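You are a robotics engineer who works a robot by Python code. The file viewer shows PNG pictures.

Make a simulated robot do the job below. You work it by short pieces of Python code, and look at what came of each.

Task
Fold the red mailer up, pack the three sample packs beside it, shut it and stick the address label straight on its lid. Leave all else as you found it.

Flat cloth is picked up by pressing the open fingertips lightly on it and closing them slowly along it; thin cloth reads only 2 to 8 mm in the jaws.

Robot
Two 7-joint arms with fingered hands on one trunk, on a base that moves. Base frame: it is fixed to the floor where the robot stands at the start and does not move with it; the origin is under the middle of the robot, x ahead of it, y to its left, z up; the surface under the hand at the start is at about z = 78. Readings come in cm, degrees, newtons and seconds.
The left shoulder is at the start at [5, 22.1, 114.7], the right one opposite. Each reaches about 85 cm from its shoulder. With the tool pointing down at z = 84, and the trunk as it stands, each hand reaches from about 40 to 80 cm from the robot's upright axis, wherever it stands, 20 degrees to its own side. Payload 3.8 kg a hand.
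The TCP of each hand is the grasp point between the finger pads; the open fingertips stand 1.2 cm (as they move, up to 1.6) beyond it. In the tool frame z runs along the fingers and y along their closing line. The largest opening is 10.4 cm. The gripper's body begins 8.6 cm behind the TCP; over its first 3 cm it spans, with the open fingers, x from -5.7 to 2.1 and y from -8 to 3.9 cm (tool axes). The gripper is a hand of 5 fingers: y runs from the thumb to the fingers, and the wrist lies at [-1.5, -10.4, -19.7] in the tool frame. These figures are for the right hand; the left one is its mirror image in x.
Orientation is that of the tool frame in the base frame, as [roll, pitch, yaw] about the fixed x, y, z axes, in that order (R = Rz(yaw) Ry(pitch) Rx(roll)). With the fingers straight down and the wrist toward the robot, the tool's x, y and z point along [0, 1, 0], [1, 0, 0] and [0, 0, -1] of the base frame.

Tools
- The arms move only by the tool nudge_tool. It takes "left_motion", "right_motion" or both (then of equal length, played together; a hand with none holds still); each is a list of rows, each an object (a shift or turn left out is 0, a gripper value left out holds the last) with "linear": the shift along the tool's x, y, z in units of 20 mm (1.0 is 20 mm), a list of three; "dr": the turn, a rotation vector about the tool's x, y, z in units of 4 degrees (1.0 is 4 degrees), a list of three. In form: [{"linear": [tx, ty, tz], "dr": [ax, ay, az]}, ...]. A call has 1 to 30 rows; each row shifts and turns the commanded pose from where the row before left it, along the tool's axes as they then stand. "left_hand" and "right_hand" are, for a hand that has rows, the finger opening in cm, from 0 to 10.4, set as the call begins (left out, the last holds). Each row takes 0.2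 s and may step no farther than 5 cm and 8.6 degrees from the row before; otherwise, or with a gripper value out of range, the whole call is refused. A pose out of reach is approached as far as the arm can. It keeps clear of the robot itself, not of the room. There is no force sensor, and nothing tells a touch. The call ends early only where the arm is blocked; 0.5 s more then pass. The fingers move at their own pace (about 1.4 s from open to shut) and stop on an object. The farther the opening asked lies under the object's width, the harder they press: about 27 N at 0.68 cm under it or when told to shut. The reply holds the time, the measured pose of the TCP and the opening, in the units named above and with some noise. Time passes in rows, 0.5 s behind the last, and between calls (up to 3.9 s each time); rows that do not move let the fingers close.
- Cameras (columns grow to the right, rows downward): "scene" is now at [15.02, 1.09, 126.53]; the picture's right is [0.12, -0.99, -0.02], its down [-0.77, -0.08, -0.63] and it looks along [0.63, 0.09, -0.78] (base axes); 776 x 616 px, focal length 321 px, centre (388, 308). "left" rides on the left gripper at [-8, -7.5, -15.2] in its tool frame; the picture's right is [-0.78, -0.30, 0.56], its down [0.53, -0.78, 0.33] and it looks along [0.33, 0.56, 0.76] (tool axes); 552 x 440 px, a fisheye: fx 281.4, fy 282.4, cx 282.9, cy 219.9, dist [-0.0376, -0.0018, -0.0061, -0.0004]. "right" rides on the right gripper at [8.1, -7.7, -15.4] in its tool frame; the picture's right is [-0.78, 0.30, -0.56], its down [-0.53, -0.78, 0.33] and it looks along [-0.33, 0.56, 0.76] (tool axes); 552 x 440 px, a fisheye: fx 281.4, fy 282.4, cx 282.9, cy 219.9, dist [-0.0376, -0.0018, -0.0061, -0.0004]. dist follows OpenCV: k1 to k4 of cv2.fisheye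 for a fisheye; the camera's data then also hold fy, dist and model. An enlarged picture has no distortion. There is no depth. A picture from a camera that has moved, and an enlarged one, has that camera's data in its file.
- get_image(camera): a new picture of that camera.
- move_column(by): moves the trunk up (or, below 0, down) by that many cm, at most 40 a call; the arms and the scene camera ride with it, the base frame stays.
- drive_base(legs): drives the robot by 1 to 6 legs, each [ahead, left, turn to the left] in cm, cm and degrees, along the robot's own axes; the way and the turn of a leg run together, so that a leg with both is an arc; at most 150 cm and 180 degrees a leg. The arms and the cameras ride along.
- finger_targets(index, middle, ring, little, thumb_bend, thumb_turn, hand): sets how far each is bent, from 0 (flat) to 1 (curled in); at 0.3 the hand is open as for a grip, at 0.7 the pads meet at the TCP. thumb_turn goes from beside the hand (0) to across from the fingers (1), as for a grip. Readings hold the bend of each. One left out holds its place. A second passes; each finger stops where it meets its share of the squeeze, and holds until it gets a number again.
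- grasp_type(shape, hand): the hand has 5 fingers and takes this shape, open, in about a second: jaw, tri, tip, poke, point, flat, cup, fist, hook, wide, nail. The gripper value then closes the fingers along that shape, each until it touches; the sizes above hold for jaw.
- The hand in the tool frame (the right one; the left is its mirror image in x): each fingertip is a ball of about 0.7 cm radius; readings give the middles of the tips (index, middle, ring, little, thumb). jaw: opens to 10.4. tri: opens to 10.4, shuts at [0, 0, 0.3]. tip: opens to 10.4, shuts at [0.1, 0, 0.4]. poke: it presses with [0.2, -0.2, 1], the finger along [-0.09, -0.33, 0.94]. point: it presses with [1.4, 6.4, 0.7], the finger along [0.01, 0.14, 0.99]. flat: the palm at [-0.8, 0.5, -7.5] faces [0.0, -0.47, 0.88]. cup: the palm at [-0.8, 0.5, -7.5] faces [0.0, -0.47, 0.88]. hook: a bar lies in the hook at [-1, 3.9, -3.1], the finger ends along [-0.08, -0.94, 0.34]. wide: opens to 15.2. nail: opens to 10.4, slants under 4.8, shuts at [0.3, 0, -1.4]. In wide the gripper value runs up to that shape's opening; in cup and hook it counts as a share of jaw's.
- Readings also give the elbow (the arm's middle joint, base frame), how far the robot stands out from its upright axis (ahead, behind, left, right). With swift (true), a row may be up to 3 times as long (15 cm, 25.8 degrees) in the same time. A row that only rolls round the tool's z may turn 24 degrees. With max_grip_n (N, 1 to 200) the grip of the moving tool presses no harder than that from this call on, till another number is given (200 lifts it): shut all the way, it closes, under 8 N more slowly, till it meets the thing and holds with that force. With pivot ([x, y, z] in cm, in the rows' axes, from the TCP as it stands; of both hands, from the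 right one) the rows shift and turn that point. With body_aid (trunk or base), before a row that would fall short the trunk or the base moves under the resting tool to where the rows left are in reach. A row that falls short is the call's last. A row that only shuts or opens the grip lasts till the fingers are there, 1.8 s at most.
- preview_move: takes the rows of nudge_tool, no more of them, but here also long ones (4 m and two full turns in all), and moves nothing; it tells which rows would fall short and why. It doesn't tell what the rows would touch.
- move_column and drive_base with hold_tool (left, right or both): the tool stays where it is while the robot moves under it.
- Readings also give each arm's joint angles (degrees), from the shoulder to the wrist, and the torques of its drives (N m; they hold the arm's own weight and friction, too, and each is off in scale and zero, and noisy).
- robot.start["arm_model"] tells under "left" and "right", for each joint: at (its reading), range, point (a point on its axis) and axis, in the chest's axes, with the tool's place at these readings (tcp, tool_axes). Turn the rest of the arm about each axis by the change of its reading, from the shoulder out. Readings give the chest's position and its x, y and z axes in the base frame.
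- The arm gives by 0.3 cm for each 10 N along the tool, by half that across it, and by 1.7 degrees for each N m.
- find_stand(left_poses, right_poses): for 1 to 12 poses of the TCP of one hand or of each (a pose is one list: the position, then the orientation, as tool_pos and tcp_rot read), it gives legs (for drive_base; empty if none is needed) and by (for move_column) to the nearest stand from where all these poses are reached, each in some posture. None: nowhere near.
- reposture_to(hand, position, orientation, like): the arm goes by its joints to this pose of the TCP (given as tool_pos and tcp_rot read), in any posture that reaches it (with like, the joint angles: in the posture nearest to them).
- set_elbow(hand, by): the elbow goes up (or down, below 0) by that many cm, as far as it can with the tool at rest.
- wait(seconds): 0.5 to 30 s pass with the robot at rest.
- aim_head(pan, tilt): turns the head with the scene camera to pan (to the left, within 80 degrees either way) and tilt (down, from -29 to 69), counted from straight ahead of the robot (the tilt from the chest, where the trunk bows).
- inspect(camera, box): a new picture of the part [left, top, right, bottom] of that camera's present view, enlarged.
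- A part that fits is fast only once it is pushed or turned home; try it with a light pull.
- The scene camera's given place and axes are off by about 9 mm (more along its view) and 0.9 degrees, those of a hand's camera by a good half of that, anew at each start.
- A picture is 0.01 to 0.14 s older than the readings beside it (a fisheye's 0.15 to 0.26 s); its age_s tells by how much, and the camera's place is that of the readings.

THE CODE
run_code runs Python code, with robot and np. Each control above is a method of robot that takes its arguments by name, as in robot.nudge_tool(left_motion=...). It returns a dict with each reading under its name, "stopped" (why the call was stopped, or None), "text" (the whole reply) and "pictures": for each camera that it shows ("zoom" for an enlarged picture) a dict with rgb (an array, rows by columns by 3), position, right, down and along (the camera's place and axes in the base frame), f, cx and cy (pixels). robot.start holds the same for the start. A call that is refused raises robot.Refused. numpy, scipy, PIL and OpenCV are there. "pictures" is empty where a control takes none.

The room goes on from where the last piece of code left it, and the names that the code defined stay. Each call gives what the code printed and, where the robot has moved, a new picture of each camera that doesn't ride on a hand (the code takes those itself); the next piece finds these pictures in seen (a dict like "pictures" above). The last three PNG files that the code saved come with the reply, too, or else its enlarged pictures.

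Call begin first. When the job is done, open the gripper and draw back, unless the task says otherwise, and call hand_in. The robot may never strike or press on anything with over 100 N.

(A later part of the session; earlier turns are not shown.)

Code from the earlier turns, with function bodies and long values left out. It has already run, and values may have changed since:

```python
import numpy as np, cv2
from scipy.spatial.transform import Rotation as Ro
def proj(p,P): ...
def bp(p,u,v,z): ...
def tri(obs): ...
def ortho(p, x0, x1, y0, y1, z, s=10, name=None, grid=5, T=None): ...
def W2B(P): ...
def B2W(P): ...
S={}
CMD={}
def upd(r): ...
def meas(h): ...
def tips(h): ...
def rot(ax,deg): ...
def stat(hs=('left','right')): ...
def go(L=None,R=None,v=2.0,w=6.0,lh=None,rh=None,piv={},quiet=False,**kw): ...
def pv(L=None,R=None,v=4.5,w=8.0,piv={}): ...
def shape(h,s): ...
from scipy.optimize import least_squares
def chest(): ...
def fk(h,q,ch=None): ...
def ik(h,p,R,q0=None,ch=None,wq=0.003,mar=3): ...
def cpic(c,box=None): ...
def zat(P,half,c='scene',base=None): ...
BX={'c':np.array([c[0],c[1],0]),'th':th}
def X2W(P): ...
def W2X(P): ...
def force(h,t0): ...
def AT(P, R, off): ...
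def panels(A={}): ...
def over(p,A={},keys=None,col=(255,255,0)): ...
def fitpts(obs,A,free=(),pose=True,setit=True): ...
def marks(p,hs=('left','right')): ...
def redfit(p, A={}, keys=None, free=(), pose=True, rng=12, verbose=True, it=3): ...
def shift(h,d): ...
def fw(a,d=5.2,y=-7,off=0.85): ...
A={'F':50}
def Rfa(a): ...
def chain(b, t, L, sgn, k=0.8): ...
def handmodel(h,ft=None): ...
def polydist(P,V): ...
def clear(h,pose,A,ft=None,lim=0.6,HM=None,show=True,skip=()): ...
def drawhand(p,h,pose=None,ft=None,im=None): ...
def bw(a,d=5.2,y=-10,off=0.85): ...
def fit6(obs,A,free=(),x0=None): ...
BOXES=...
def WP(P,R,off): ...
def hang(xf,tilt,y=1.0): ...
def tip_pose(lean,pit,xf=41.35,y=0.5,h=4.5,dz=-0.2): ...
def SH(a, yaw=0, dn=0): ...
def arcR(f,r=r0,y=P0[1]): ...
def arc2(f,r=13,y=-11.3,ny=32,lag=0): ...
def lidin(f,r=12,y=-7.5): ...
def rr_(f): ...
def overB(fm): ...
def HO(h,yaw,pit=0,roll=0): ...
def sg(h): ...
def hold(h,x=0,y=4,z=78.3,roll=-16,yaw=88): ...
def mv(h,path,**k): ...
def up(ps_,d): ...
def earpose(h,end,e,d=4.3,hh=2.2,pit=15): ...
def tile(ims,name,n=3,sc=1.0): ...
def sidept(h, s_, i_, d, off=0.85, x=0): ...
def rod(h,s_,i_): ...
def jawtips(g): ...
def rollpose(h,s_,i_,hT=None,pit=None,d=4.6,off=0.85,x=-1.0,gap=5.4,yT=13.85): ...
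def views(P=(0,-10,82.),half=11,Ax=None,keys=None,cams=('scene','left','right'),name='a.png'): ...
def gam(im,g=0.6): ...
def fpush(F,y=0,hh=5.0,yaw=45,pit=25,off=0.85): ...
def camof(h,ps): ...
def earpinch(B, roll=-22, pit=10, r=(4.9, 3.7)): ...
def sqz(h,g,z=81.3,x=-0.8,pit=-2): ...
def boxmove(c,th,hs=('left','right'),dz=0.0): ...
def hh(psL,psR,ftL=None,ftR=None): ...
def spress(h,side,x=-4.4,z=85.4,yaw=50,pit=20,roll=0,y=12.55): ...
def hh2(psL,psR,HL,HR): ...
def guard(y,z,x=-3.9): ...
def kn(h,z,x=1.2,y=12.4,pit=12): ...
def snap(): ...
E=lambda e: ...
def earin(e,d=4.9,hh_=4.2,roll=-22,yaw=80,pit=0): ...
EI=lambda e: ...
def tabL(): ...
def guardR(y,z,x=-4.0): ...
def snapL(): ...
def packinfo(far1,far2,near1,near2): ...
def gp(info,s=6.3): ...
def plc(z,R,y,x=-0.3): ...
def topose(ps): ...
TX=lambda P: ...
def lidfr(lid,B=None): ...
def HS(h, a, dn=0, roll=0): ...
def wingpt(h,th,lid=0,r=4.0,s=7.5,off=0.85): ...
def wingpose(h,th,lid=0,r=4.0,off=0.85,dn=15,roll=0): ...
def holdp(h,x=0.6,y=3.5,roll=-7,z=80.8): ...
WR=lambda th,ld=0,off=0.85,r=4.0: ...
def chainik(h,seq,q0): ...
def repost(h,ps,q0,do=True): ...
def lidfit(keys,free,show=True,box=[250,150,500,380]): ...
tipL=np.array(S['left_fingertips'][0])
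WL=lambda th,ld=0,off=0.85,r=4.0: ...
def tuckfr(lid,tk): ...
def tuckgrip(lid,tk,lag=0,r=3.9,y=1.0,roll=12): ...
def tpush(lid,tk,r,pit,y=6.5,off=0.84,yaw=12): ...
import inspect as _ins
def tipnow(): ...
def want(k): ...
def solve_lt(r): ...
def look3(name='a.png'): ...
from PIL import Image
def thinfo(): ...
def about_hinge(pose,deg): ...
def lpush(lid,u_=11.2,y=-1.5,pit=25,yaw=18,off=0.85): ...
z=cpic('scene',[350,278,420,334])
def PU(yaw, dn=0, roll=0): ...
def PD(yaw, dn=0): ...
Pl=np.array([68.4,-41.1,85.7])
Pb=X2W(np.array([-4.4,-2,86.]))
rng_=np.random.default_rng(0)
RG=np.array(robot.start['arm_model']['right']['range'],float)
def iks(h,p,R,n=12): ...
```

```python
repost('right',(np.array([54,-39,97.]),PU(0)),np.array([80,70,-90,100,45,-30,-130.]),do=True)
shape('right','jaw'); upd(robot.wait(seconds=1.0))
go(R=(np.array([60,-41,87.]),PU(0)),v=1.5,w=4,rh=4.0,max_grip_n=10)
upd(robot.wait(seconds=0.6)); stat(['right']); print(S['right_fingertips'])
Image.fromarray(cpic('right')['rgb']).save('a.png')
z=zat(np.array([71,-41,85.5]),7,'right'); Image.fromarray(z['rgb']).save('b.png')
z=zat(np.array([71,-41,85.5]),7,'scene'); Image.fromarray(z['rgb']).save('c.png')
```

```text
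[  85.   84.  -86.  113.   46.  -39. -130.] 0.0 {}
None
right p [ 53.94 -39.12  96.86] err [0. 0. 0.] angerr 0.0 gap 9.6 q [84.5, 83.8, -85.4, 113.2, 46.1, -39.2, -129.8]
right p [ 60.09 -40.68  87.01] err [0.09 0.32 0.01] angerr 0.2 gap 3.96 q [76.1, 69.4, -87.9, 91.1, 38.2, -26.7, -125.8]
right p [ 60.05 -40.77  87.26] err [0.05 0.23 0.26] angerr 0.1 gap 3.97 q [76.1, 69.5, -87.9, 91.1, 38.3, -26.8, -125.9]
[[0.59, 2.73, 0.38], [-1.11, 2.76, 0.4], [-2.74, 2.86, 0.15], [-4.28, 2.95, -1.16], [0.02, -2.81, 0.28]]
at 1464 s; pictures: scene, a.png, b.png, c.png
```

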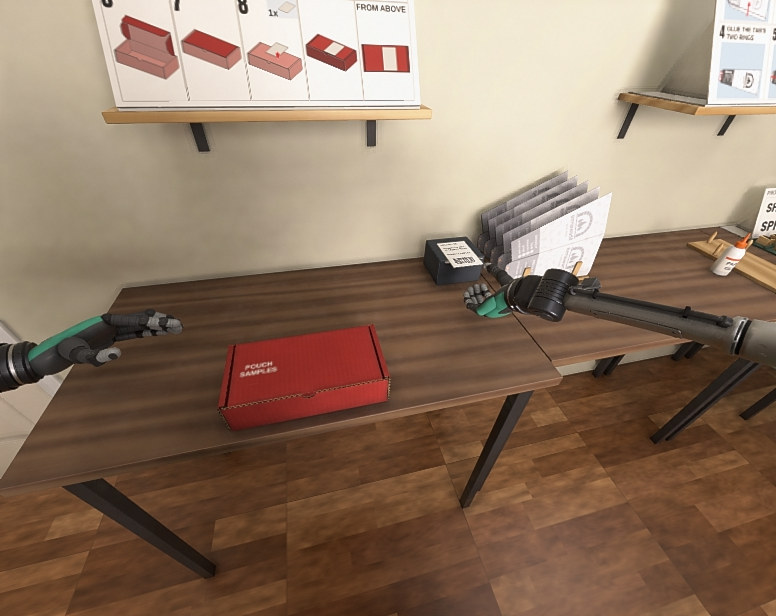

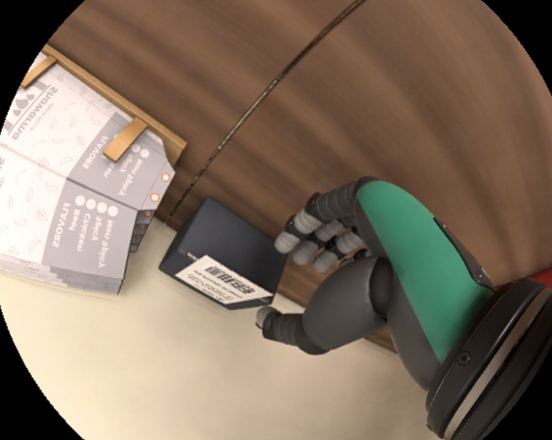

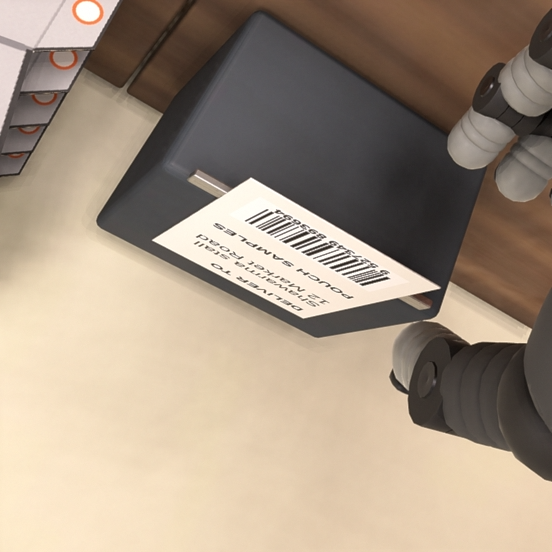

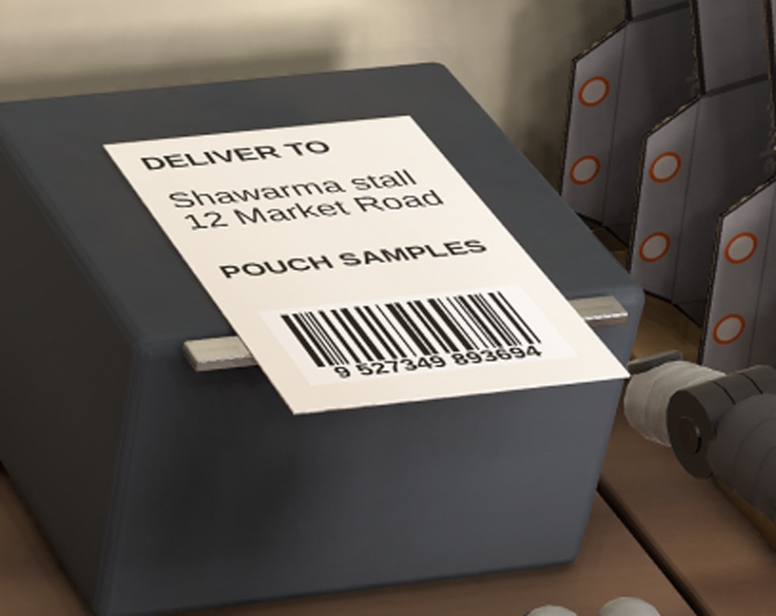

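```python
zR=zat(np.array([71,-41,85.5]),7,'right'); zS=zat(np.array([71,-41,85.5]),7,'scene')
obsS={'FL':(293,414),'FR':(630,377),'BL':(103,145),'BR':(410,116)}; obsR={'FL':(440,289),'FR':(251,178),'BL':(303,318),'BR':(152,240)}
def ray(p,uv):
    d=np.array(p['right'])*(uv[0]-p['cx'])/p['f']+np.array(p['down'])*(uv[1]-p['cy'])/p['f']+np.array(p['along']); return np.array(p['position'],float),d/np.linalg.norm(d)
def tri2(obs):
    M=np.zeros((3,3)); b=np.zeros(3); rs=[ray(*o) for o in obs]
    for o,d in rs: Q=np.eye(3)-np.outer(d,d); M+=Q; b+=Q@o
    P=np.linalg.solve(M,b); return B2W(P),[round(float(np.linalg.norm(np.cross(P-o,d))),2) for o,d in rs]
LC={}
for k in obsS:
    LC[k],e=tri2([(zS,obsS[k]),(zR,obsR[k])]); print(k,LC[k],e)
print(np.linalg.norm(LC['FL']-LC['FR']),np.linalg.norm(LC['BL']-LC['BR']),np.linalg.norm(LC['FL']-LC['BL']),np.linalg.norm(LC['FR']-LC['BR']))
for a,b in (('FL','BL'),('FR','BR')): d=LC[b]-LC[a]; print(np.degrees(np.arctan2(d[1],d[0])))
for a,b in (('FR','FL'),('BR','BL')): d=LC[b]-LC[a]; print(np.degrees(np.arctan2(d[1],d[0]))-90)
# check the hand camera against the fingertips
im=zR['rgb'].copy()
for t in tips('right'):
    uv=proj(zR,W2B(t)); r_=0.7/np.linalg.norm(W2B(t)-zR['position'])*zR['f']; cv2.circle(im,tuple(np.round(uv).astype(int)),int(r_),(255,255,0),1)
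Image.fromarray(im).save('a.png')
```

```text
FL [ 67.66 -37.12  85.7 ] [0.08, 0.08]
FR [ 67.48 -44.76  85.7 ] [0.05, 0.05]
BL [ 79.08 -37.37  85.71] [0.07, 0.07]
BR [ 78.89 -44.99  85.74] [0.06, 0.06]
7.6414861039027 7.624480552538311 11.426176633515322 11.410624548561337
-1.2341756860179331
-1.1481549291937616
-1.3659469300347382
-1.4838883134415113
at 1464 s; pictures: a.png
```

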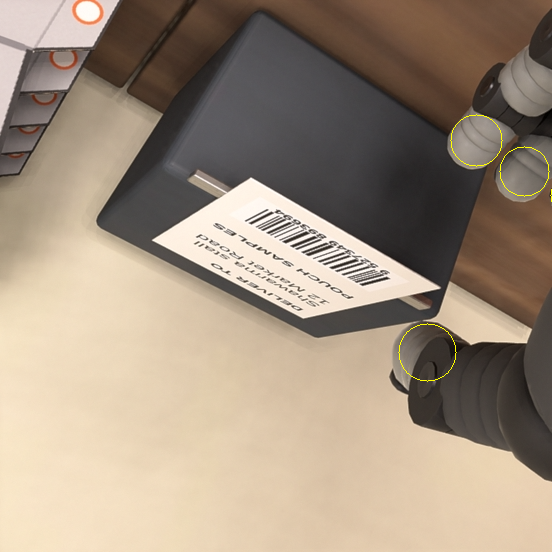

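```python
LY=-1.3
Lf=(LC['FL']+LC['FR'])/2; Lf[2]=85.7
Rg=PU(LY); ex=rot('z',LY)[:,0]
Pg=Lf+ex*1.3-Rg@np.array([-0.15,-0.03,0.35])
def servo(h,P,R,n=2,**kw):
    for i in range(n):
        upd(robot.wait(seconds=0.5)); p,Rm=meas(h); e=P-p
        if np.linalg.norm(e)<0.07: break
        go(**{h[0].upper():(CMD[h][0]+e,R)},v=0.3,quiet=True,**kw)
    p,Rm=meas(h); print('servo err',np.round(p-P,2), np.round(np.degrees(Ro.from_matrix(Rm@R.T).as_rotvec()),2))
go(R=(Pg-ex*4,Rg),v=1.0,w=3,rh=2.5)
servo('right',Pg-ex*4,Rg)
go(R=(CMD['right'][0]+ex*4,Rg),v=0.5,w=3)
servo('right',Pg,Rg)
print(np.round(tips('right'),2))
zR=zat(np.array([69,-41,85.7]),4,'right'); zS=zat(np.array([70,-41,85.7]),6,'scene')
tile([zR['rgb'][::-1,::-1],zS['rgb']],'a.png',n=2)
```

```text
right p [ 64.53 -40.83  85.78] err [0.02 0.19 0.11] angerr 0.5 gap 2.7 q [77.4, 60.1, -89.0, 77.7, 43.2, -24.4, -130.7]
servo err [-0.06 -0.05 -0.04] [ 0.2 -0.1  0.5]
right p [ 68.55 -41.06  85.85] err [0.18 0.21 0.31] angerr 0.2 gap 2.71 q [80.4, 51.8, -91.4, 64.7, 53.5, -22.0, -139.8]
servo err [ 0.04 -0.03  0.06] [ 0.1 -0.  -0.1]
[[ 68.94 -41.78  83.84]
 [ 68.98 -40.    83.8 ]
 [ 68.75 -38.39  83.73]
 [ 67.52 -36.84  83.5 ]
 [ 68.86 -41.13  87.78]]
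at 1472 s; pictures: scene, a.png
```

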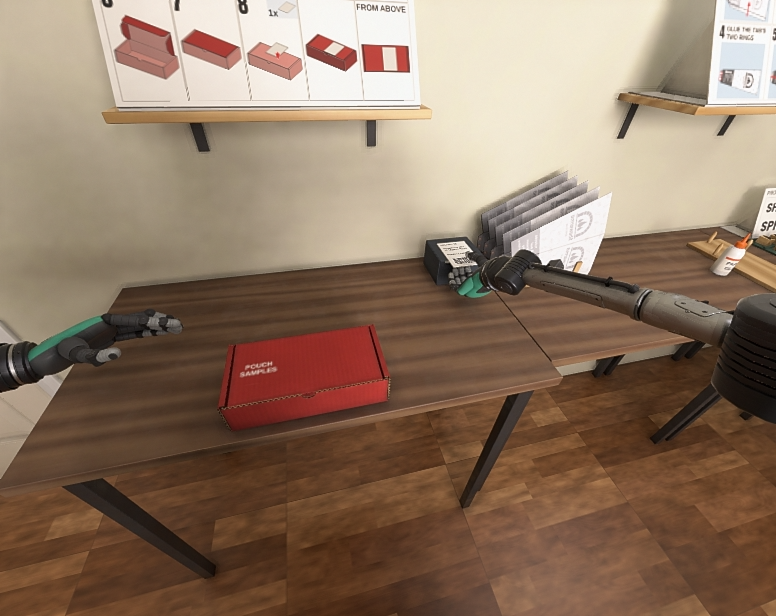

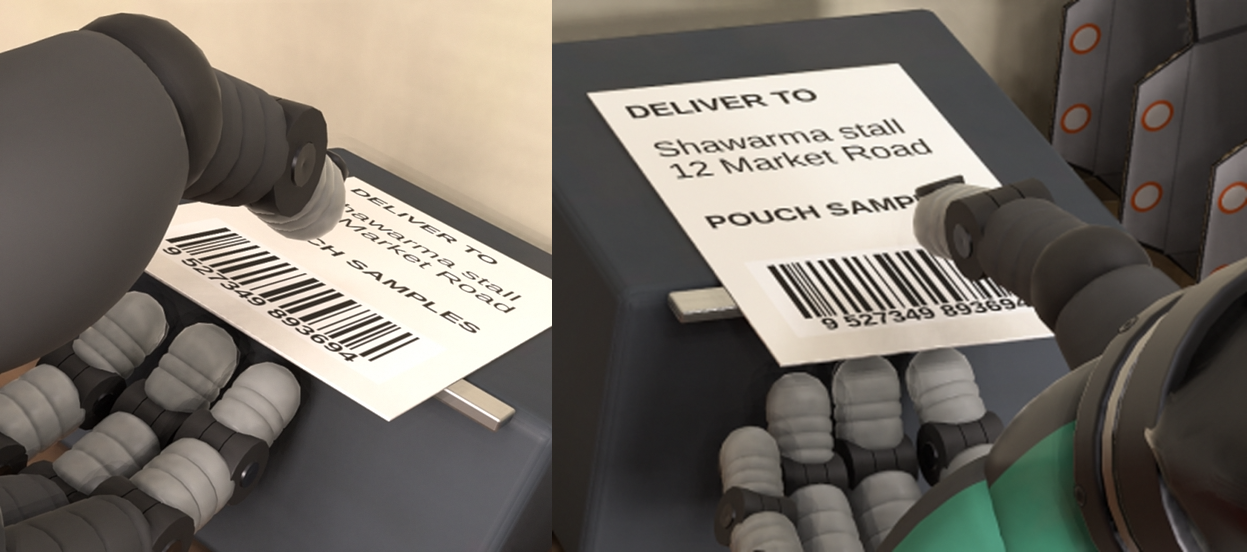

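```python
go(R=CMD['right'],rh=0.9); upd(robot.wait(seconds=0.8)); print(np.round(tips('right'),2))
zR=zat(np.array([69,-41,85.7]),4,'right'); zS=zat(np.array([70,-41,85.7]),6,'scene')
tile([zR['rgb'][::-1,::-1],zS['rgb']],'a.png',n=2)
```

```text
right p [ 68.57 -41.14  85.73] err [0.02 0.23 0.23] angerr 0.3 gap 1.01 q [80.4, 51.4, -91.5, 63.9, 54.2, -21.7, -140.6]
[[ 68.97 -41.74  84.52]
 [ 68.95 -40.04  84.65]
 [ 68.59 -38.49  84.57]
 [ 67.47 -36.74  84.26]
 [ 68.8  -41.24  86.98]]
at 1474 s; pictures: scene, a.png
```

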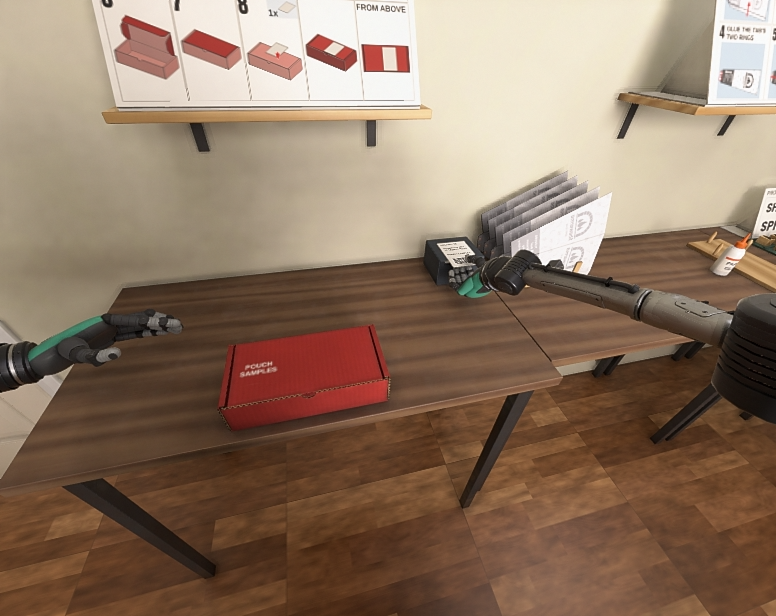

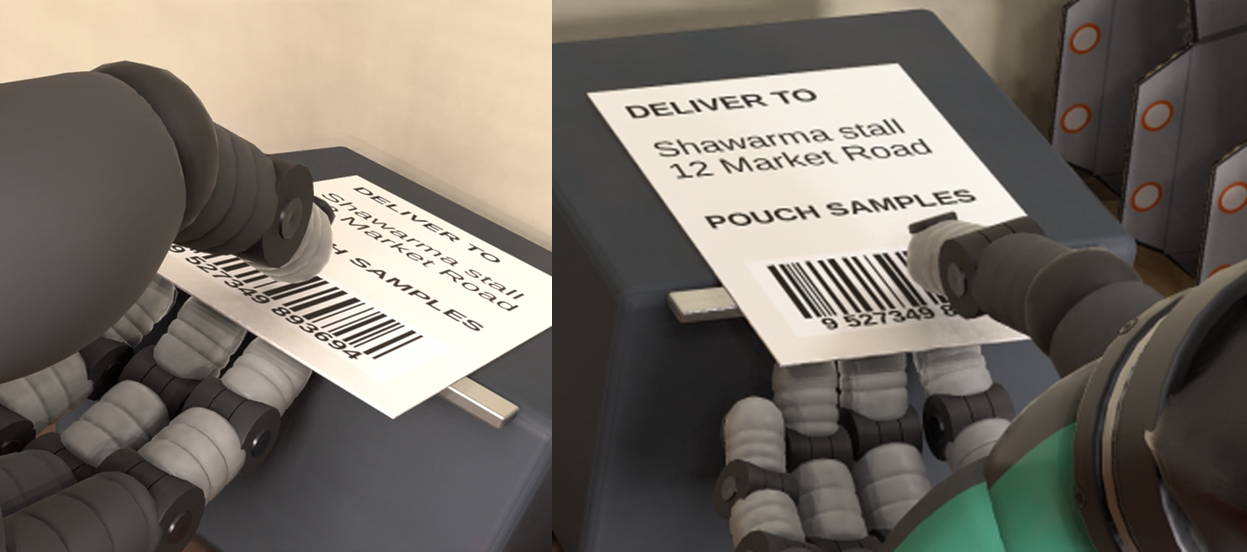

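```python
go(R=CMD['right'],rh=0.0,max_grip_n=8); upd(robot.wait(seconds=1.0)); print(np.round(tips('right'),2),S['right_finger_gap'])
t0R=np.array(S['right_joint torques'])
def lablook(P=None,name='a.png',hr=7,hs=8):
    P=meas('right')[0]+[4,0,0] if P is None else P
    zR=zat(P,hr,'right'); zS=zat(P,hs,'scene'); tile([zR['rgb'][::-1,::-1],zS['rgb']],name,n=2); return zR,zS
zR,zS=lablook()
```

```text
right p [ 68.57 -41.14  85.74] err [0.02 0.23 0.24] angerr 0.4 gap 0.0 q [80.4, 51.4, -91.5, 63.9, 54.2, -21.7, -140.6]
[[ 68.97 -41.76  85.21]
 [ 69.08 -40.11  85.37]
 [ 68.66 -38.43  85.34]
 [ 67.53 -36.79  85.58]
 [ 68.69 -41.1   86.39]] 0.0
at 1476 s; pictures: scene, a.png
```

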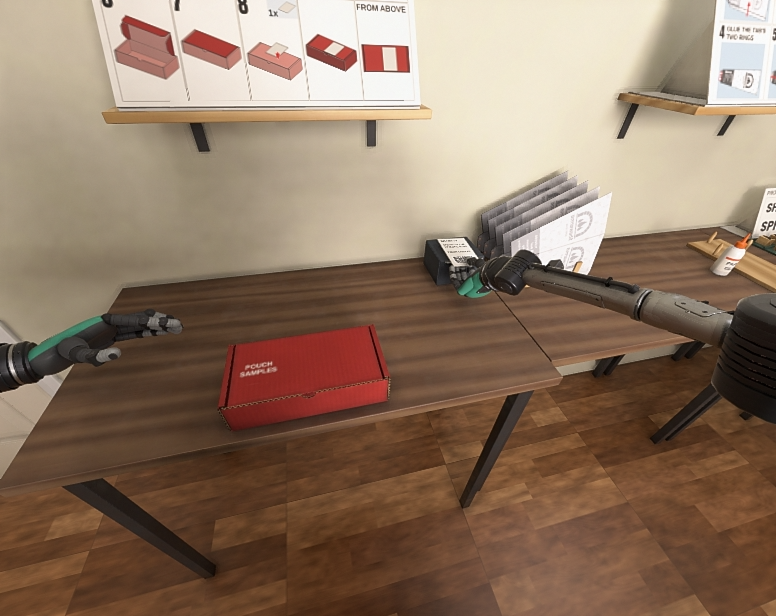

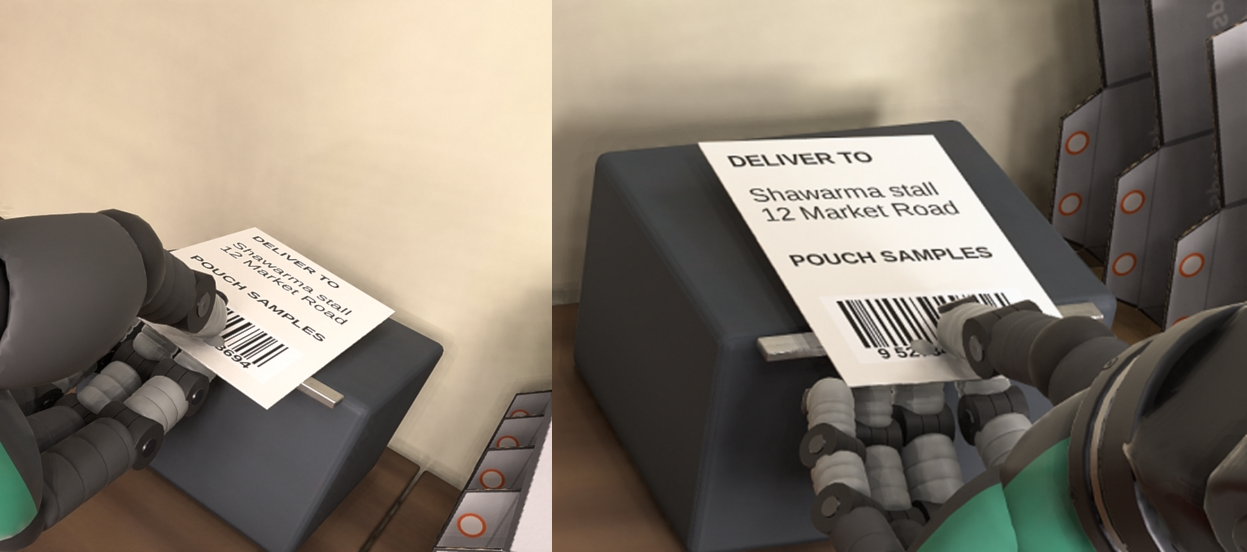

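```python
go(R=up(CMD['right'],[-0.7,0,1.5]),v=0.3); print(force('right',t0R))
go(R=up(CMD['right'],[-5,0,3.5]),v=0.6); upd(robot.wait(seconds=0.5)); print(force('right',t0R)); print(S['right_fingertips'])
zR,zS=lablook()
Image.fromarray(zR['rgb']).save('b.png'); Image.fromarray(zS['rgb']).save('c.png')
```

```text
right p [ 67.99 -41.26  87.1 ] err [0.13 0.11 0.1 ] angerr 0.3 gap 0.0 q [81.4, 54.1, -91.0, 68.1, 53.3, -23.8, -139.6]
[ 0.83 -0.7  -0.96]
right p [ 62.75 -41.23  90.66] err [-0.1   0.13  0.16] angerr 0.3 gap 0.0 q [82.0, 66.1, -88.6, 86.4, 47.0, -30.0, -133.0]
[-2.39 -0.24  1.66]
[[0.61, 0.54, 0.41], [-1.04, 0.38, 0.48], [-2.71, 0.42, 0.02], [-4.32, 0.18, -1.15], [-0.04, -0.64, 0.12]]
at 1481 s; pictures: scene, a.png, b.png, c.png
```

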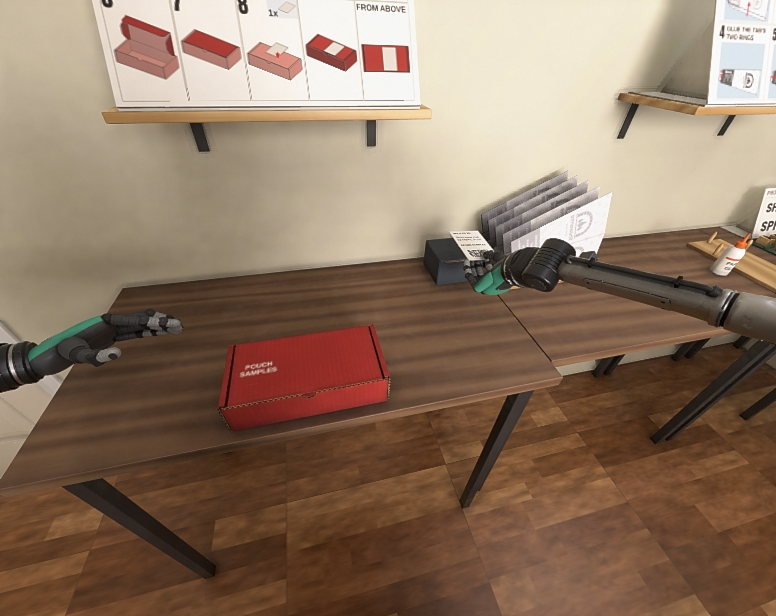

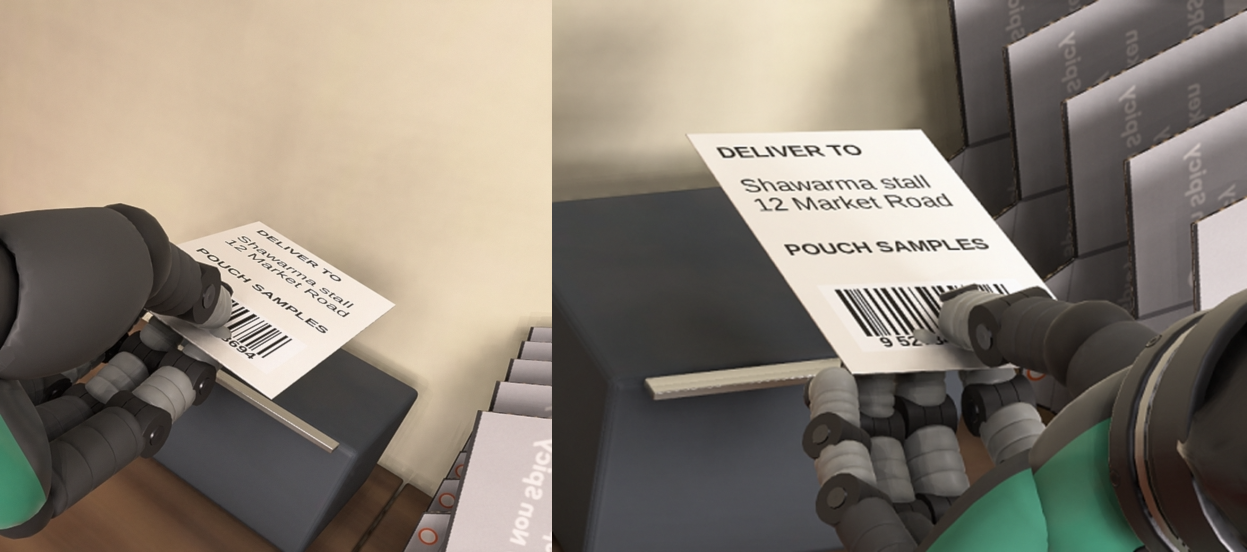

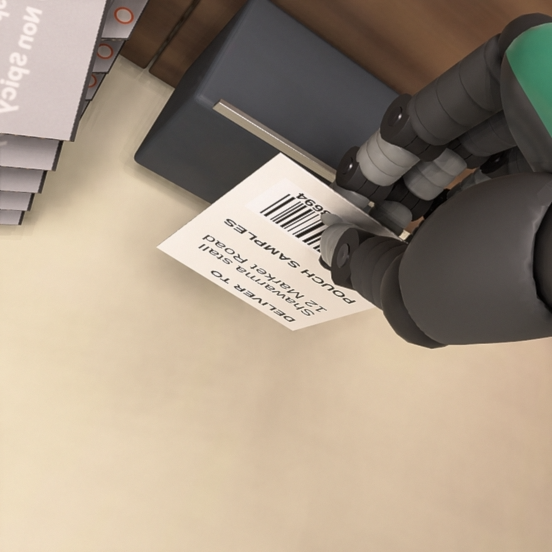

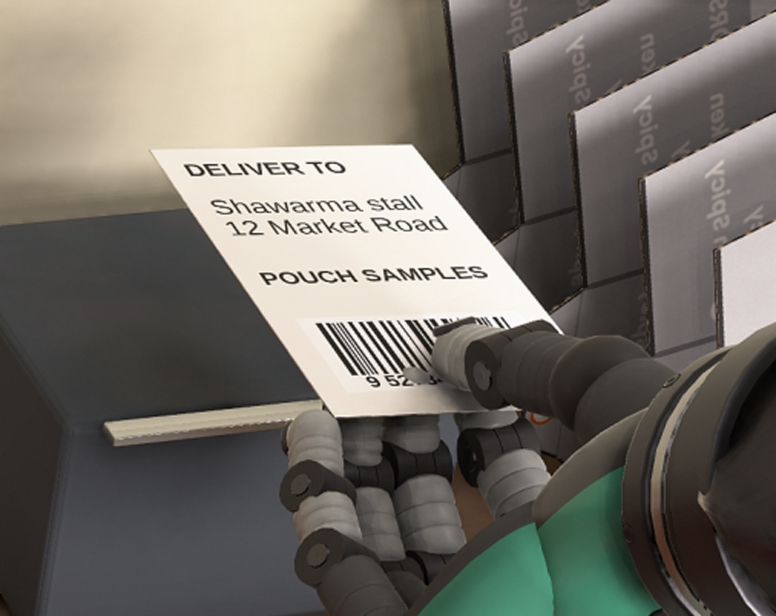

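```python
LW,LL=7.62,11.43
LP={'FL':np.array([0,LW/2,0]),'FR':np.array([0,-LW/2,0]),'BL':np.array([LL,LW/2,0]),'BR':np.array([LL,-LW/2,0])}
def labfit(obs,x0):
    def f(x):
        R=Ro.from_euler('xyz',x[3:],degrees=True).as_matrix()
        return np.concatenate([proj(p,W2B(x[:3]+R@LP[k]))-np.array(uv) for p,k,uv in obs])
    s=least_squares(f,x0); print('label front centre',np.round(s.x[:3],2),'rpy',np.round(s.x[3:],1),'res',np.round(s.fun,1))
    return s.x[:3],Ro.from_euler('xyz',s.x[3:],degrees=True).as_matrix()
print(tri2([(zS,(149,150)),(zR,(293,331))]),tri2([(zS,(413,145)),(zR,(157,248))]))
pl,Rl=labfit([(zS,'BL',(149,150)),(zS,'BR',(413,145)),(zS,'FL',(333,417)),(zR,'BL',(293,331)),(zR,'BR',(157,248)),(zR,'FR',(281,153))],np.r_[meas('right')[0],0,0,0])
p,R=meas('right'); LT=(R.T@(pl-p),R.T@Rl); print(np.round(LT[0],2))
go(R=(np.array([52,-25,94.]),PU(0)),v=1.5,w=3); 
go(R=(X2W(np.array([-4.6,-2,92.])),PU(0,4)),v=1.5,w=3)
upd(robot.aim_head(pan=0,tilt=42))
zR,zS=lablook(hr=9,hs=12)
```

```text
(array([ 73.15, -37.16,  92.17]), [0.01, 0.01]) (array([ 73.08, -44.73,  91.6 ]), [0.01, 0.01])
label front centre [ 61.78 -40.92  90.77] rpy [ 4.8 -5.5 -0.2] res [ 0.5 -0.6 -0.9  0.3  0.3  0.9 -0.1  0.  -0.8 -0.9  0.1  1.2]
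[-0.24 -0.14 -1.  ]
right p [ 52.14 -24.91  94.2 ] err [0.14 0.09 0.2 ] angerr 0.2 gap 0.0 q [78.2, 68.6, -83.7, 123.2, 26.6, -58.1, -107.2]
right p [42.94 -3.27 92.46] err [0.02 0.27 0.46] angerr 0.3 gap 0.0 q [76.2, 30.9, -88.1, 125.8, 19.2, -94.8, -90.0]
at 1489 s; pictures: scene, a.png
```

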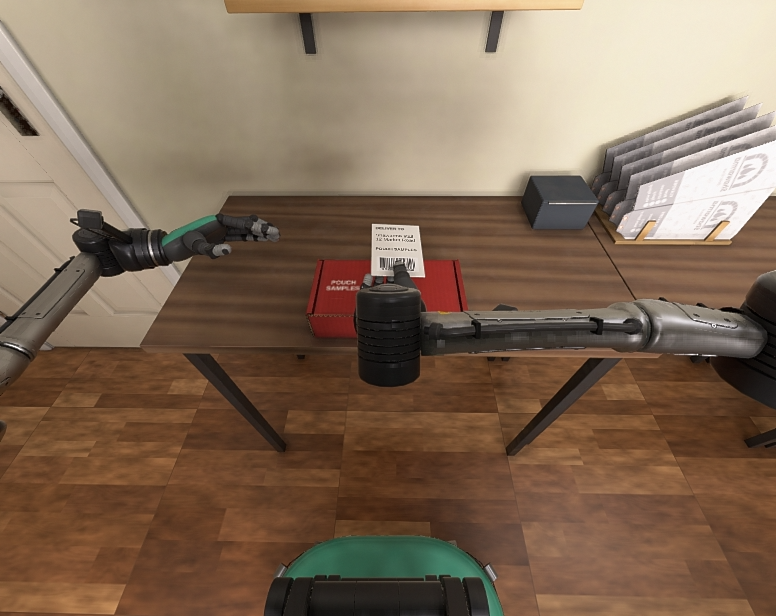

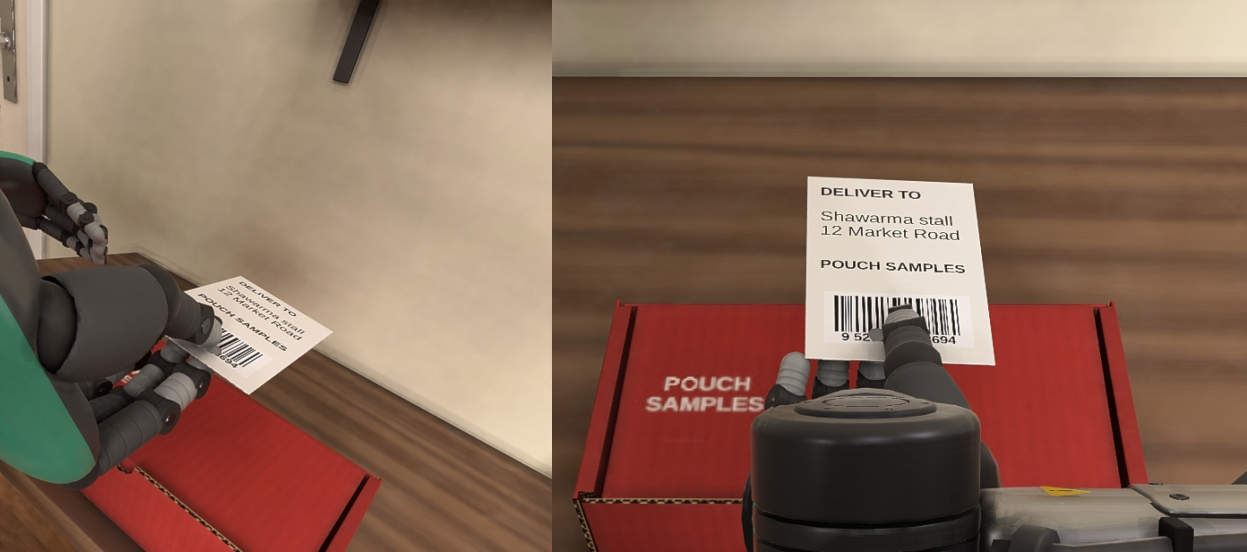

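```python
shape('left','point'); upd(robot.wait(seconds=1.5))
Image.fromarray(zR['rgb']).save('b.png'); Image.fromarray(zS['rgb']).save('c.png')
def labpose(tilt,xr=6.1,y=-2.0,zr=84.5,yaw=0):
    # tool pose that puts the label's rear edge centre at (xr,y,zr) in the box frame
    Rl=rot('z',BX['th']+yaw)@rot('y',tilt); pl=X2W(np.array([xr,y,zr]))-Rl@np.array([LL,0,0])
    R=Rl@LT[1].T; return pl-R@LT[0],R
A['lid']=94; A['tuck']=88
for t in (12,14,16,18,20):
    print(t,np.round(W2X(labpose(t)[0]),2),clear('right',labpose(t),A,lim=1.5,show=False))
def lp(x,y,z,yaw=75,pit=20): return AT(np.array([x,y,z]),HO('left',yaw,pit,0),tipL)
q0=np.array(S['left_joint angles'])
for yaw in (60,75,90):
    print(yaw,chainik('left',[lp(5,10,93,yaw),lp(5.2,-2,85.4,yaw),lp(-4,-5,85,yaw)],q0), clear('left',lp(5.2,-2,85.4,yaw),A,lim=2.5,show=False))
```

```text
12 [-4.16 -2.28 86.47] {'F': ('middle2', -0.6), 'lid': ('middle2', -0.3), 'tuck': ('middle2', -0.3)}
14 [-4.09 -2.28 86.82] {'F': ('middle2', -0.4), 'lid': ('middle2', 0.1), 'tuck': ('middle2', 0.1)}
16 [-4.   -2.28 87.18] {'F': ('middle2', 0.0), 'lid': ('middle2', 0.5), 'tuck': ('middle2', 0.5)}
18 [-3.9  -2.28 87.53] {'F': ('middle2', 0.5), 'lid': ('middle2', 0.9), 'tuck': ('middle2', 0.9)}
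20 [-3.79 -2.28 87.88] {'F': ('middle2', 0.9), 'lid': ('middle2', 1.3), 'tuck': ('middle2', 1.3)}
60 [([48, 46, -33, 95, 90, -58, -38], np.float64(0.0), [15.0, 42.0, 98.0]), ([47, 31, -44, 91, 74, -49, -31], np.float64(0.0), [17.0, 35.0, 94.0]), ([36, 36, -43, 111, 59, -48, -15], np.float64(0.0), [12.0, 38.0, 92.0])] {'B': ('index3', 1.1), 'lid': ('index3', 0.3)}
75 [([58, 39, -36, 77, 101, -72, -59], np.float64(0.0), [19.0, 39.0, 100.0]), ([55, 26, -44, 74, 91, -60, -57], np.float64(0.0), [20.0, 33.0, 96.0]), ([44, 34, -46, 99, 83, -53, -41], np.float64(0.0), [15.0, 37.0, 94.0])] {'B': ('index3', 1.0), 'lid': ('index3', 0.3)}
90 [([69, 29, -40, 54, 105, -87, -77], np.float64(0.0), [23.0, 34.0, 102.0]), ([66, 16, -45, 49, 100, -75, -78], np.float64(0.0), [24.0, 28.0, 100.0]), ([52, 28, -47, 83, 96, -66, -62], np.float64(0.0), [19.0, 34.0, 95.0])] {'B': ('index3', 1.0), 'lid': ('index3', 0.3)}
at 1492 s; pictures: scene, b.png, c.png
```

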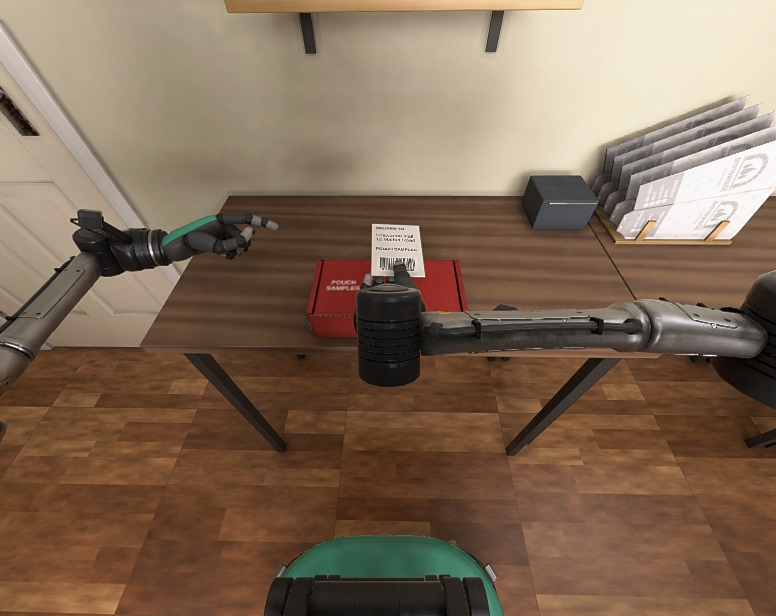

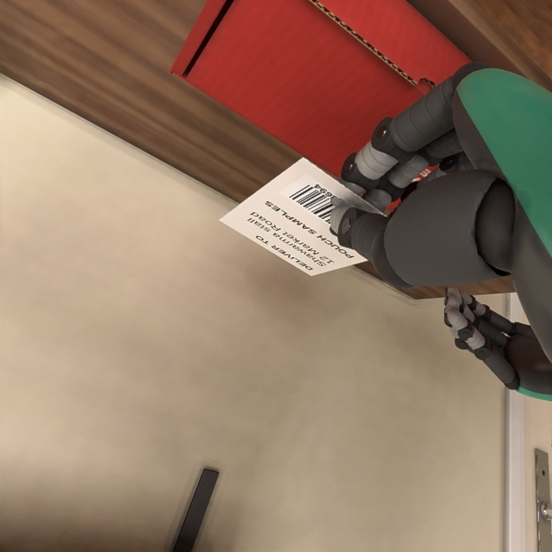

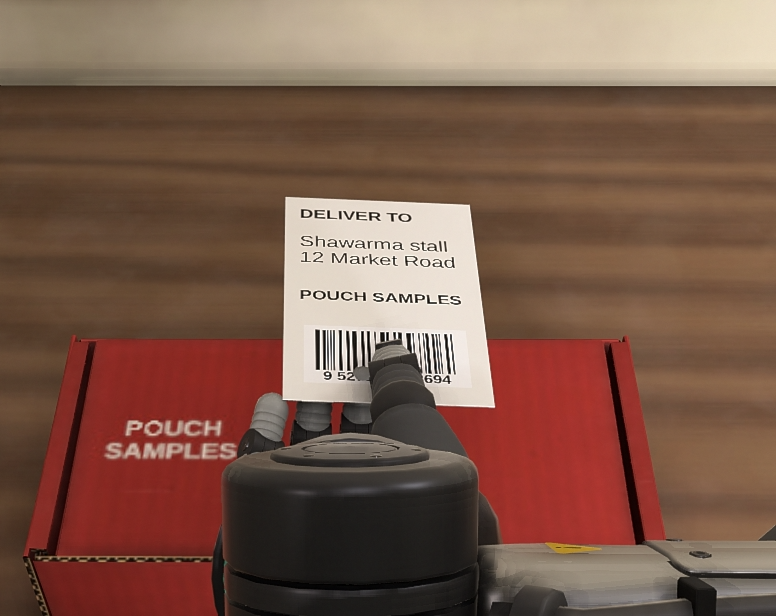

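```python
pl,Rl=labfit([(zS,'BL',(285.5,197)),(zS,'BR',(470,204.5)),(zS,'FL',(282.5,400)),(zS,'FR',(495,407)),(zR,'BL',(310,276)),(zR,'BR',(219,219)),(zR,'FR',(303,158))],np.r_[meas('right')[0],0,0,0])
p,R=meas('right'); LT2=(R.T@(pl-p),R.T@Rl); print(np.round(LT2[0],2),np.round(np.degrees(Ro.from_matrix(LT2[1]@LT[1].T).as_rotvec()),2))
LT=((LT[0]+LT2[0])/2,Ro.from_matrix([LT[1],LT2[1]]).mean().as_matrix())
for uv in ((96,341.5),(200,339.5),(560,340.5),(606,342),(57,555),(150,556)):
    o,d=ray(zS,uv); P=o+d*(84.4-o[2])/d[2]; print(uv,np.round(W2X(B2W(P)),2))
go(L=lp(4,15,94,70,20),v=1.5,w=4)
go(R=labpose(18,zr=86.2),v=1.0,w=3)
servo('right',*labpose(18,zr=86.2))
def drawlab(p,im=None):
    pp,R=meas('right'); im=p['rgb'].copy() if im is None else im
    Q=np.array([pp+R@(LT[0]+LT[1]@LP[k]) for k in ('FL','FR','BR','BL')]); cv2.polylines(im,[np.round(proj(p,W2B(Q))*16).astype(np.int32)],True,(0,255,255),1,cv2.LINE_AA,4)
    Q=X2W(np.array([[6.1,-2+LW/2,84.45],[6.1,-2-LW/2,84.45],[6.1-LL,-2-LW/2,84.2],[6.1-LL,-2+LW/2,84.2]])); cv2.polylines(im,[np.round(proj(p,W2B(Q))*16).astype(np.int32)],True,(0,255,0),1,cv2.LINE_AA,4)
    return im
def lablook2(half=8,P=(3,-2,85.5)):
    global zR,zL
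    zR=zat(X2W(np.array(P,float)),half,'right'); zL=zat(X2W(np.array(P,float)),half,'left')
    tile([drawlab(zR,over(zR,A,['lid']))[::-1,::-1],drawlab(zL,over(zL,A,['lid']))],'a.png',n=2)
lablook2()
```

```text
label front centre [41.87 -3.09 92.43] rpy [ 4.4 -1.7  1.1] res [ 0.8 -0.  -0.4  0.6  0.5 -0.2 -0.8 -0.1  0.9 -0.  -0.6  1.  -0.2 -0.3]
[-0.17  0.08 -1.04] [-0.02  0.13 -0.43]
(96, 341.5) [ 6.36 11.94 84.4 ]
(200, 339.5) [ 6.51  7.07 84.4 ]
(560, 340.5) [ 6.48 -9.81 84.4 ]
(606, 342) [  6.38 -11.94  84.4 ]
(57, 555) [-6.36 11.79 84.4 ]
(150, 556) [-6.39  8.   84.4 ]
left p [51.   19.51 91.96] err [-0.05  0.04  0.12] angerr 0.2 gap 0.01 q [52.9, 47.0, -31.6, 83.4, 103.3, -70.6, -56.2]
right p [43.71 -3.4  89.72] err [0.03 0.38 0.4 ] angerr 0.5 gap 0.0 q [77.1, 27.4, -80.6, 115.6, 42.0, -97.7, -99.9]
servo err [-0.26  0.05  0.05] [ 0.28 -0.17  0.25]
at 1499 s; pictures: scene, a.png
```

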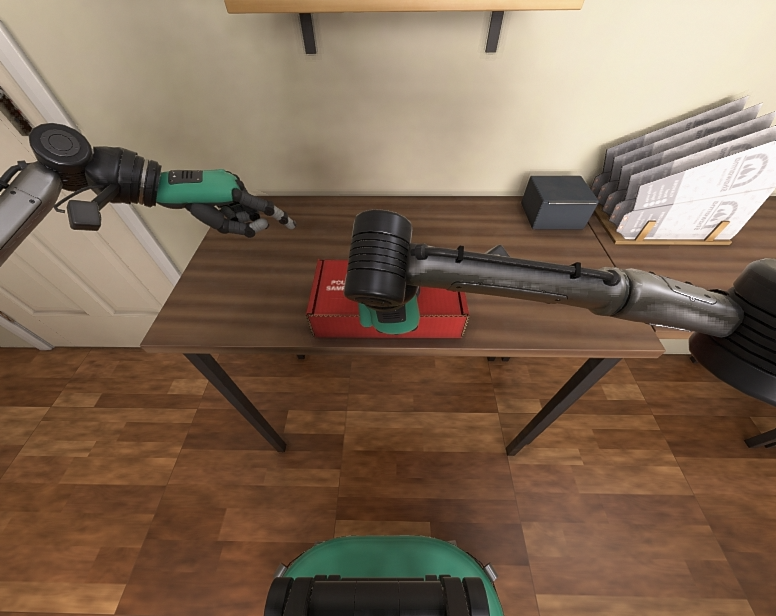

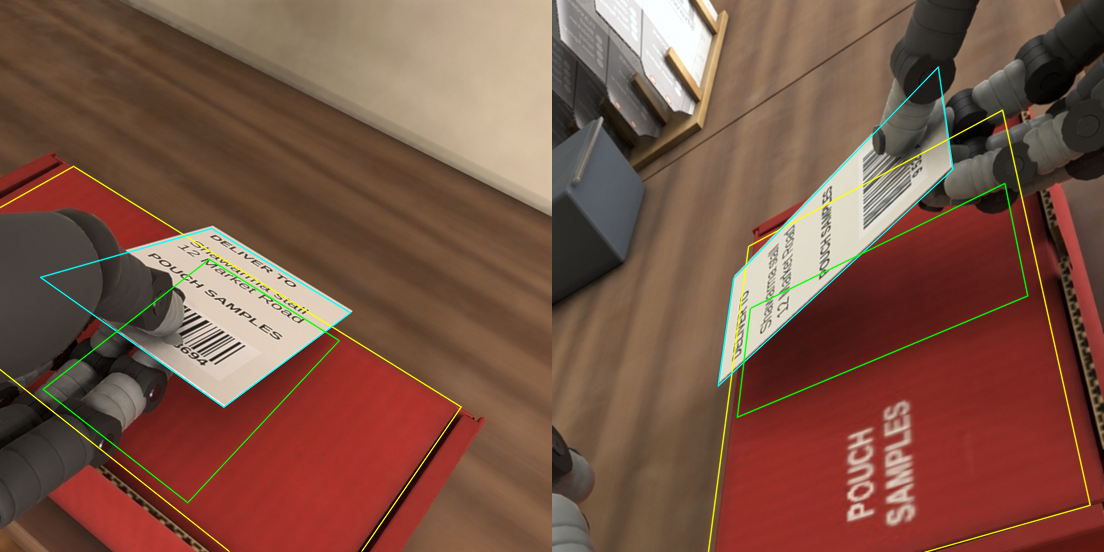

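```python
XR=5.9
def labnow():
    pp,R=meas('right'); return {k:np.round(W2X(pp+R@(LT[0]+LT[1]@LP[k])),2) for k in LP}
print(hh(lp(5.1,-2,85.5,70,20),labpose(18,XR)))
off=CMD['right'][0]-labpose(18,zr=86.2)[0]; print(off)
T=labpose(18,XR,zr=84.95)
go(R=(T[0]+off,T[1]),L=lp(5.1,5,89.5,70,20),v=0.8,w=3)
servo('right',*T,n=3); print(labnow())
lablook2(5,(4,-2,85))
```

```text
('thumb3', 'ring3', 6.13)
[-0.15 -0.22 -0.34]
left p [52.05  9.44 87.42] err [ 0.02 -0.02  0.08] angerr 0.2 gap 0.01 q [53.3, 37.0, -39.6, 83.3, 94.3, -61.1, -51.3]
right p [43.42 -3.72 88.11] err [0.09 0.28 0.39] angerr 0.4 gap 0.0 q [75.6, 27.9, -82.2, 115.7, 40.0, -96.2, -99.1]
servo err [-0.11  0.05  0.03] [ 0.28 -0.07  0.25]
{'FL': array([-5.1 ,  1.85, 88.53]), 'FR': array([-5.07, -5.77, 88.5 ]), 'BL': array([ 5.78,  1.91, 85.01]), 'BR': array([ 5.81, -5.71, 84.98])}
at 1506 s; pictures: scene, a.png
```

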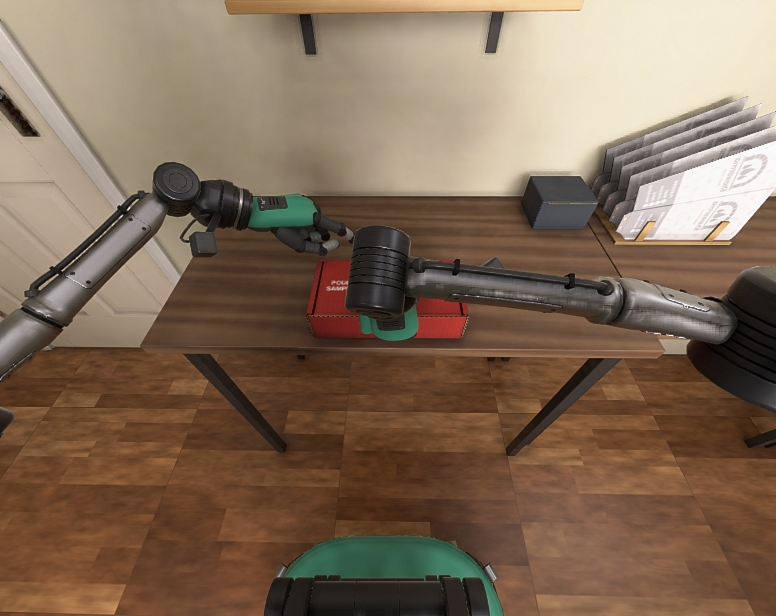

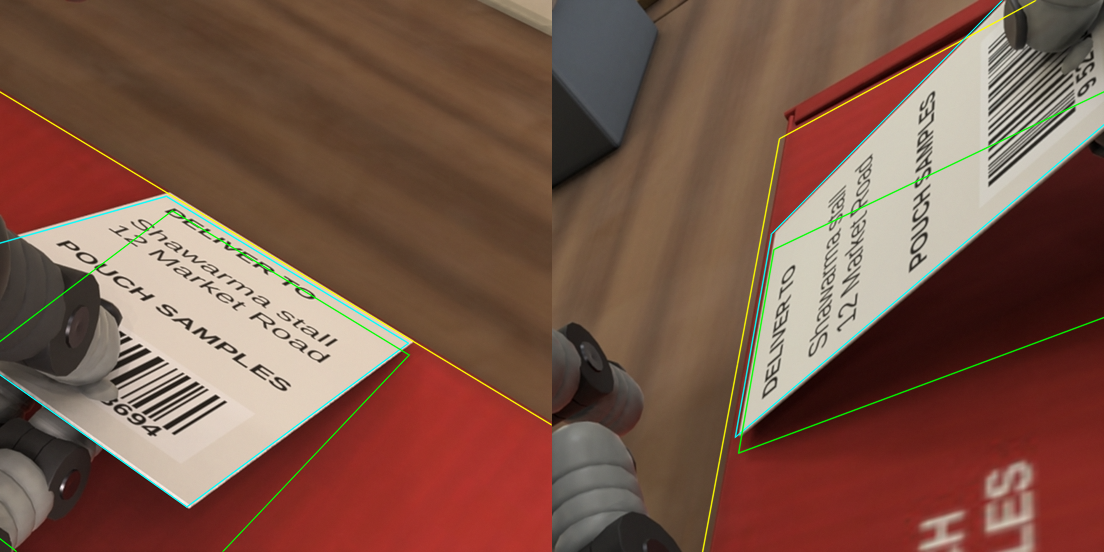

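```python
Rc=rot('z',-0.25)@CMD['right'][1]
go(R=(CMD['right'][0]+[0.08,0,-0.6],Rc),L=lp(4.9,-2,87.0,70,20),v=0.7,w=3)
upd(robot.wait(seconds=0.5)); print(labnow(), np.round(W2X(tips('left')[0]),2))
clear('right',meas('right'),A,lim=1.5)
lablook2(5,(4,-2,85))
```

```text
left p [51.74  2.41 84.82] err [-0.02 -0.05 -0.02] angerr 0.3 gap 0.01 q [53.4, 29.4, -44.3, 82.0, 87.1, -55.8, -46.9]
right p [43.52 -3.83 87.67] err [0.11 0.17 0.45] angerr 0.3 gap 0.0 q [75.2, 27.8, -82.5, 115.1, 39.4, -95.9, -98.7]
{'FL': array([-4.91,  1.75, 88.1 ]), 'FR': array([-4.96, -5.87, 88.07]), 'BL': array([ 5.96,  1.7 , 84.58]), 'BR': array([ 5.91, -5.92, 84.55])} [ 4.86 -1.91 87.02]
{'F': ('middle2', 0.6), 'lid': ('middle2', 1.1), 'tuck': ('middle2', 1.1)}
at 1509 s; pictures: scene, a.png
```

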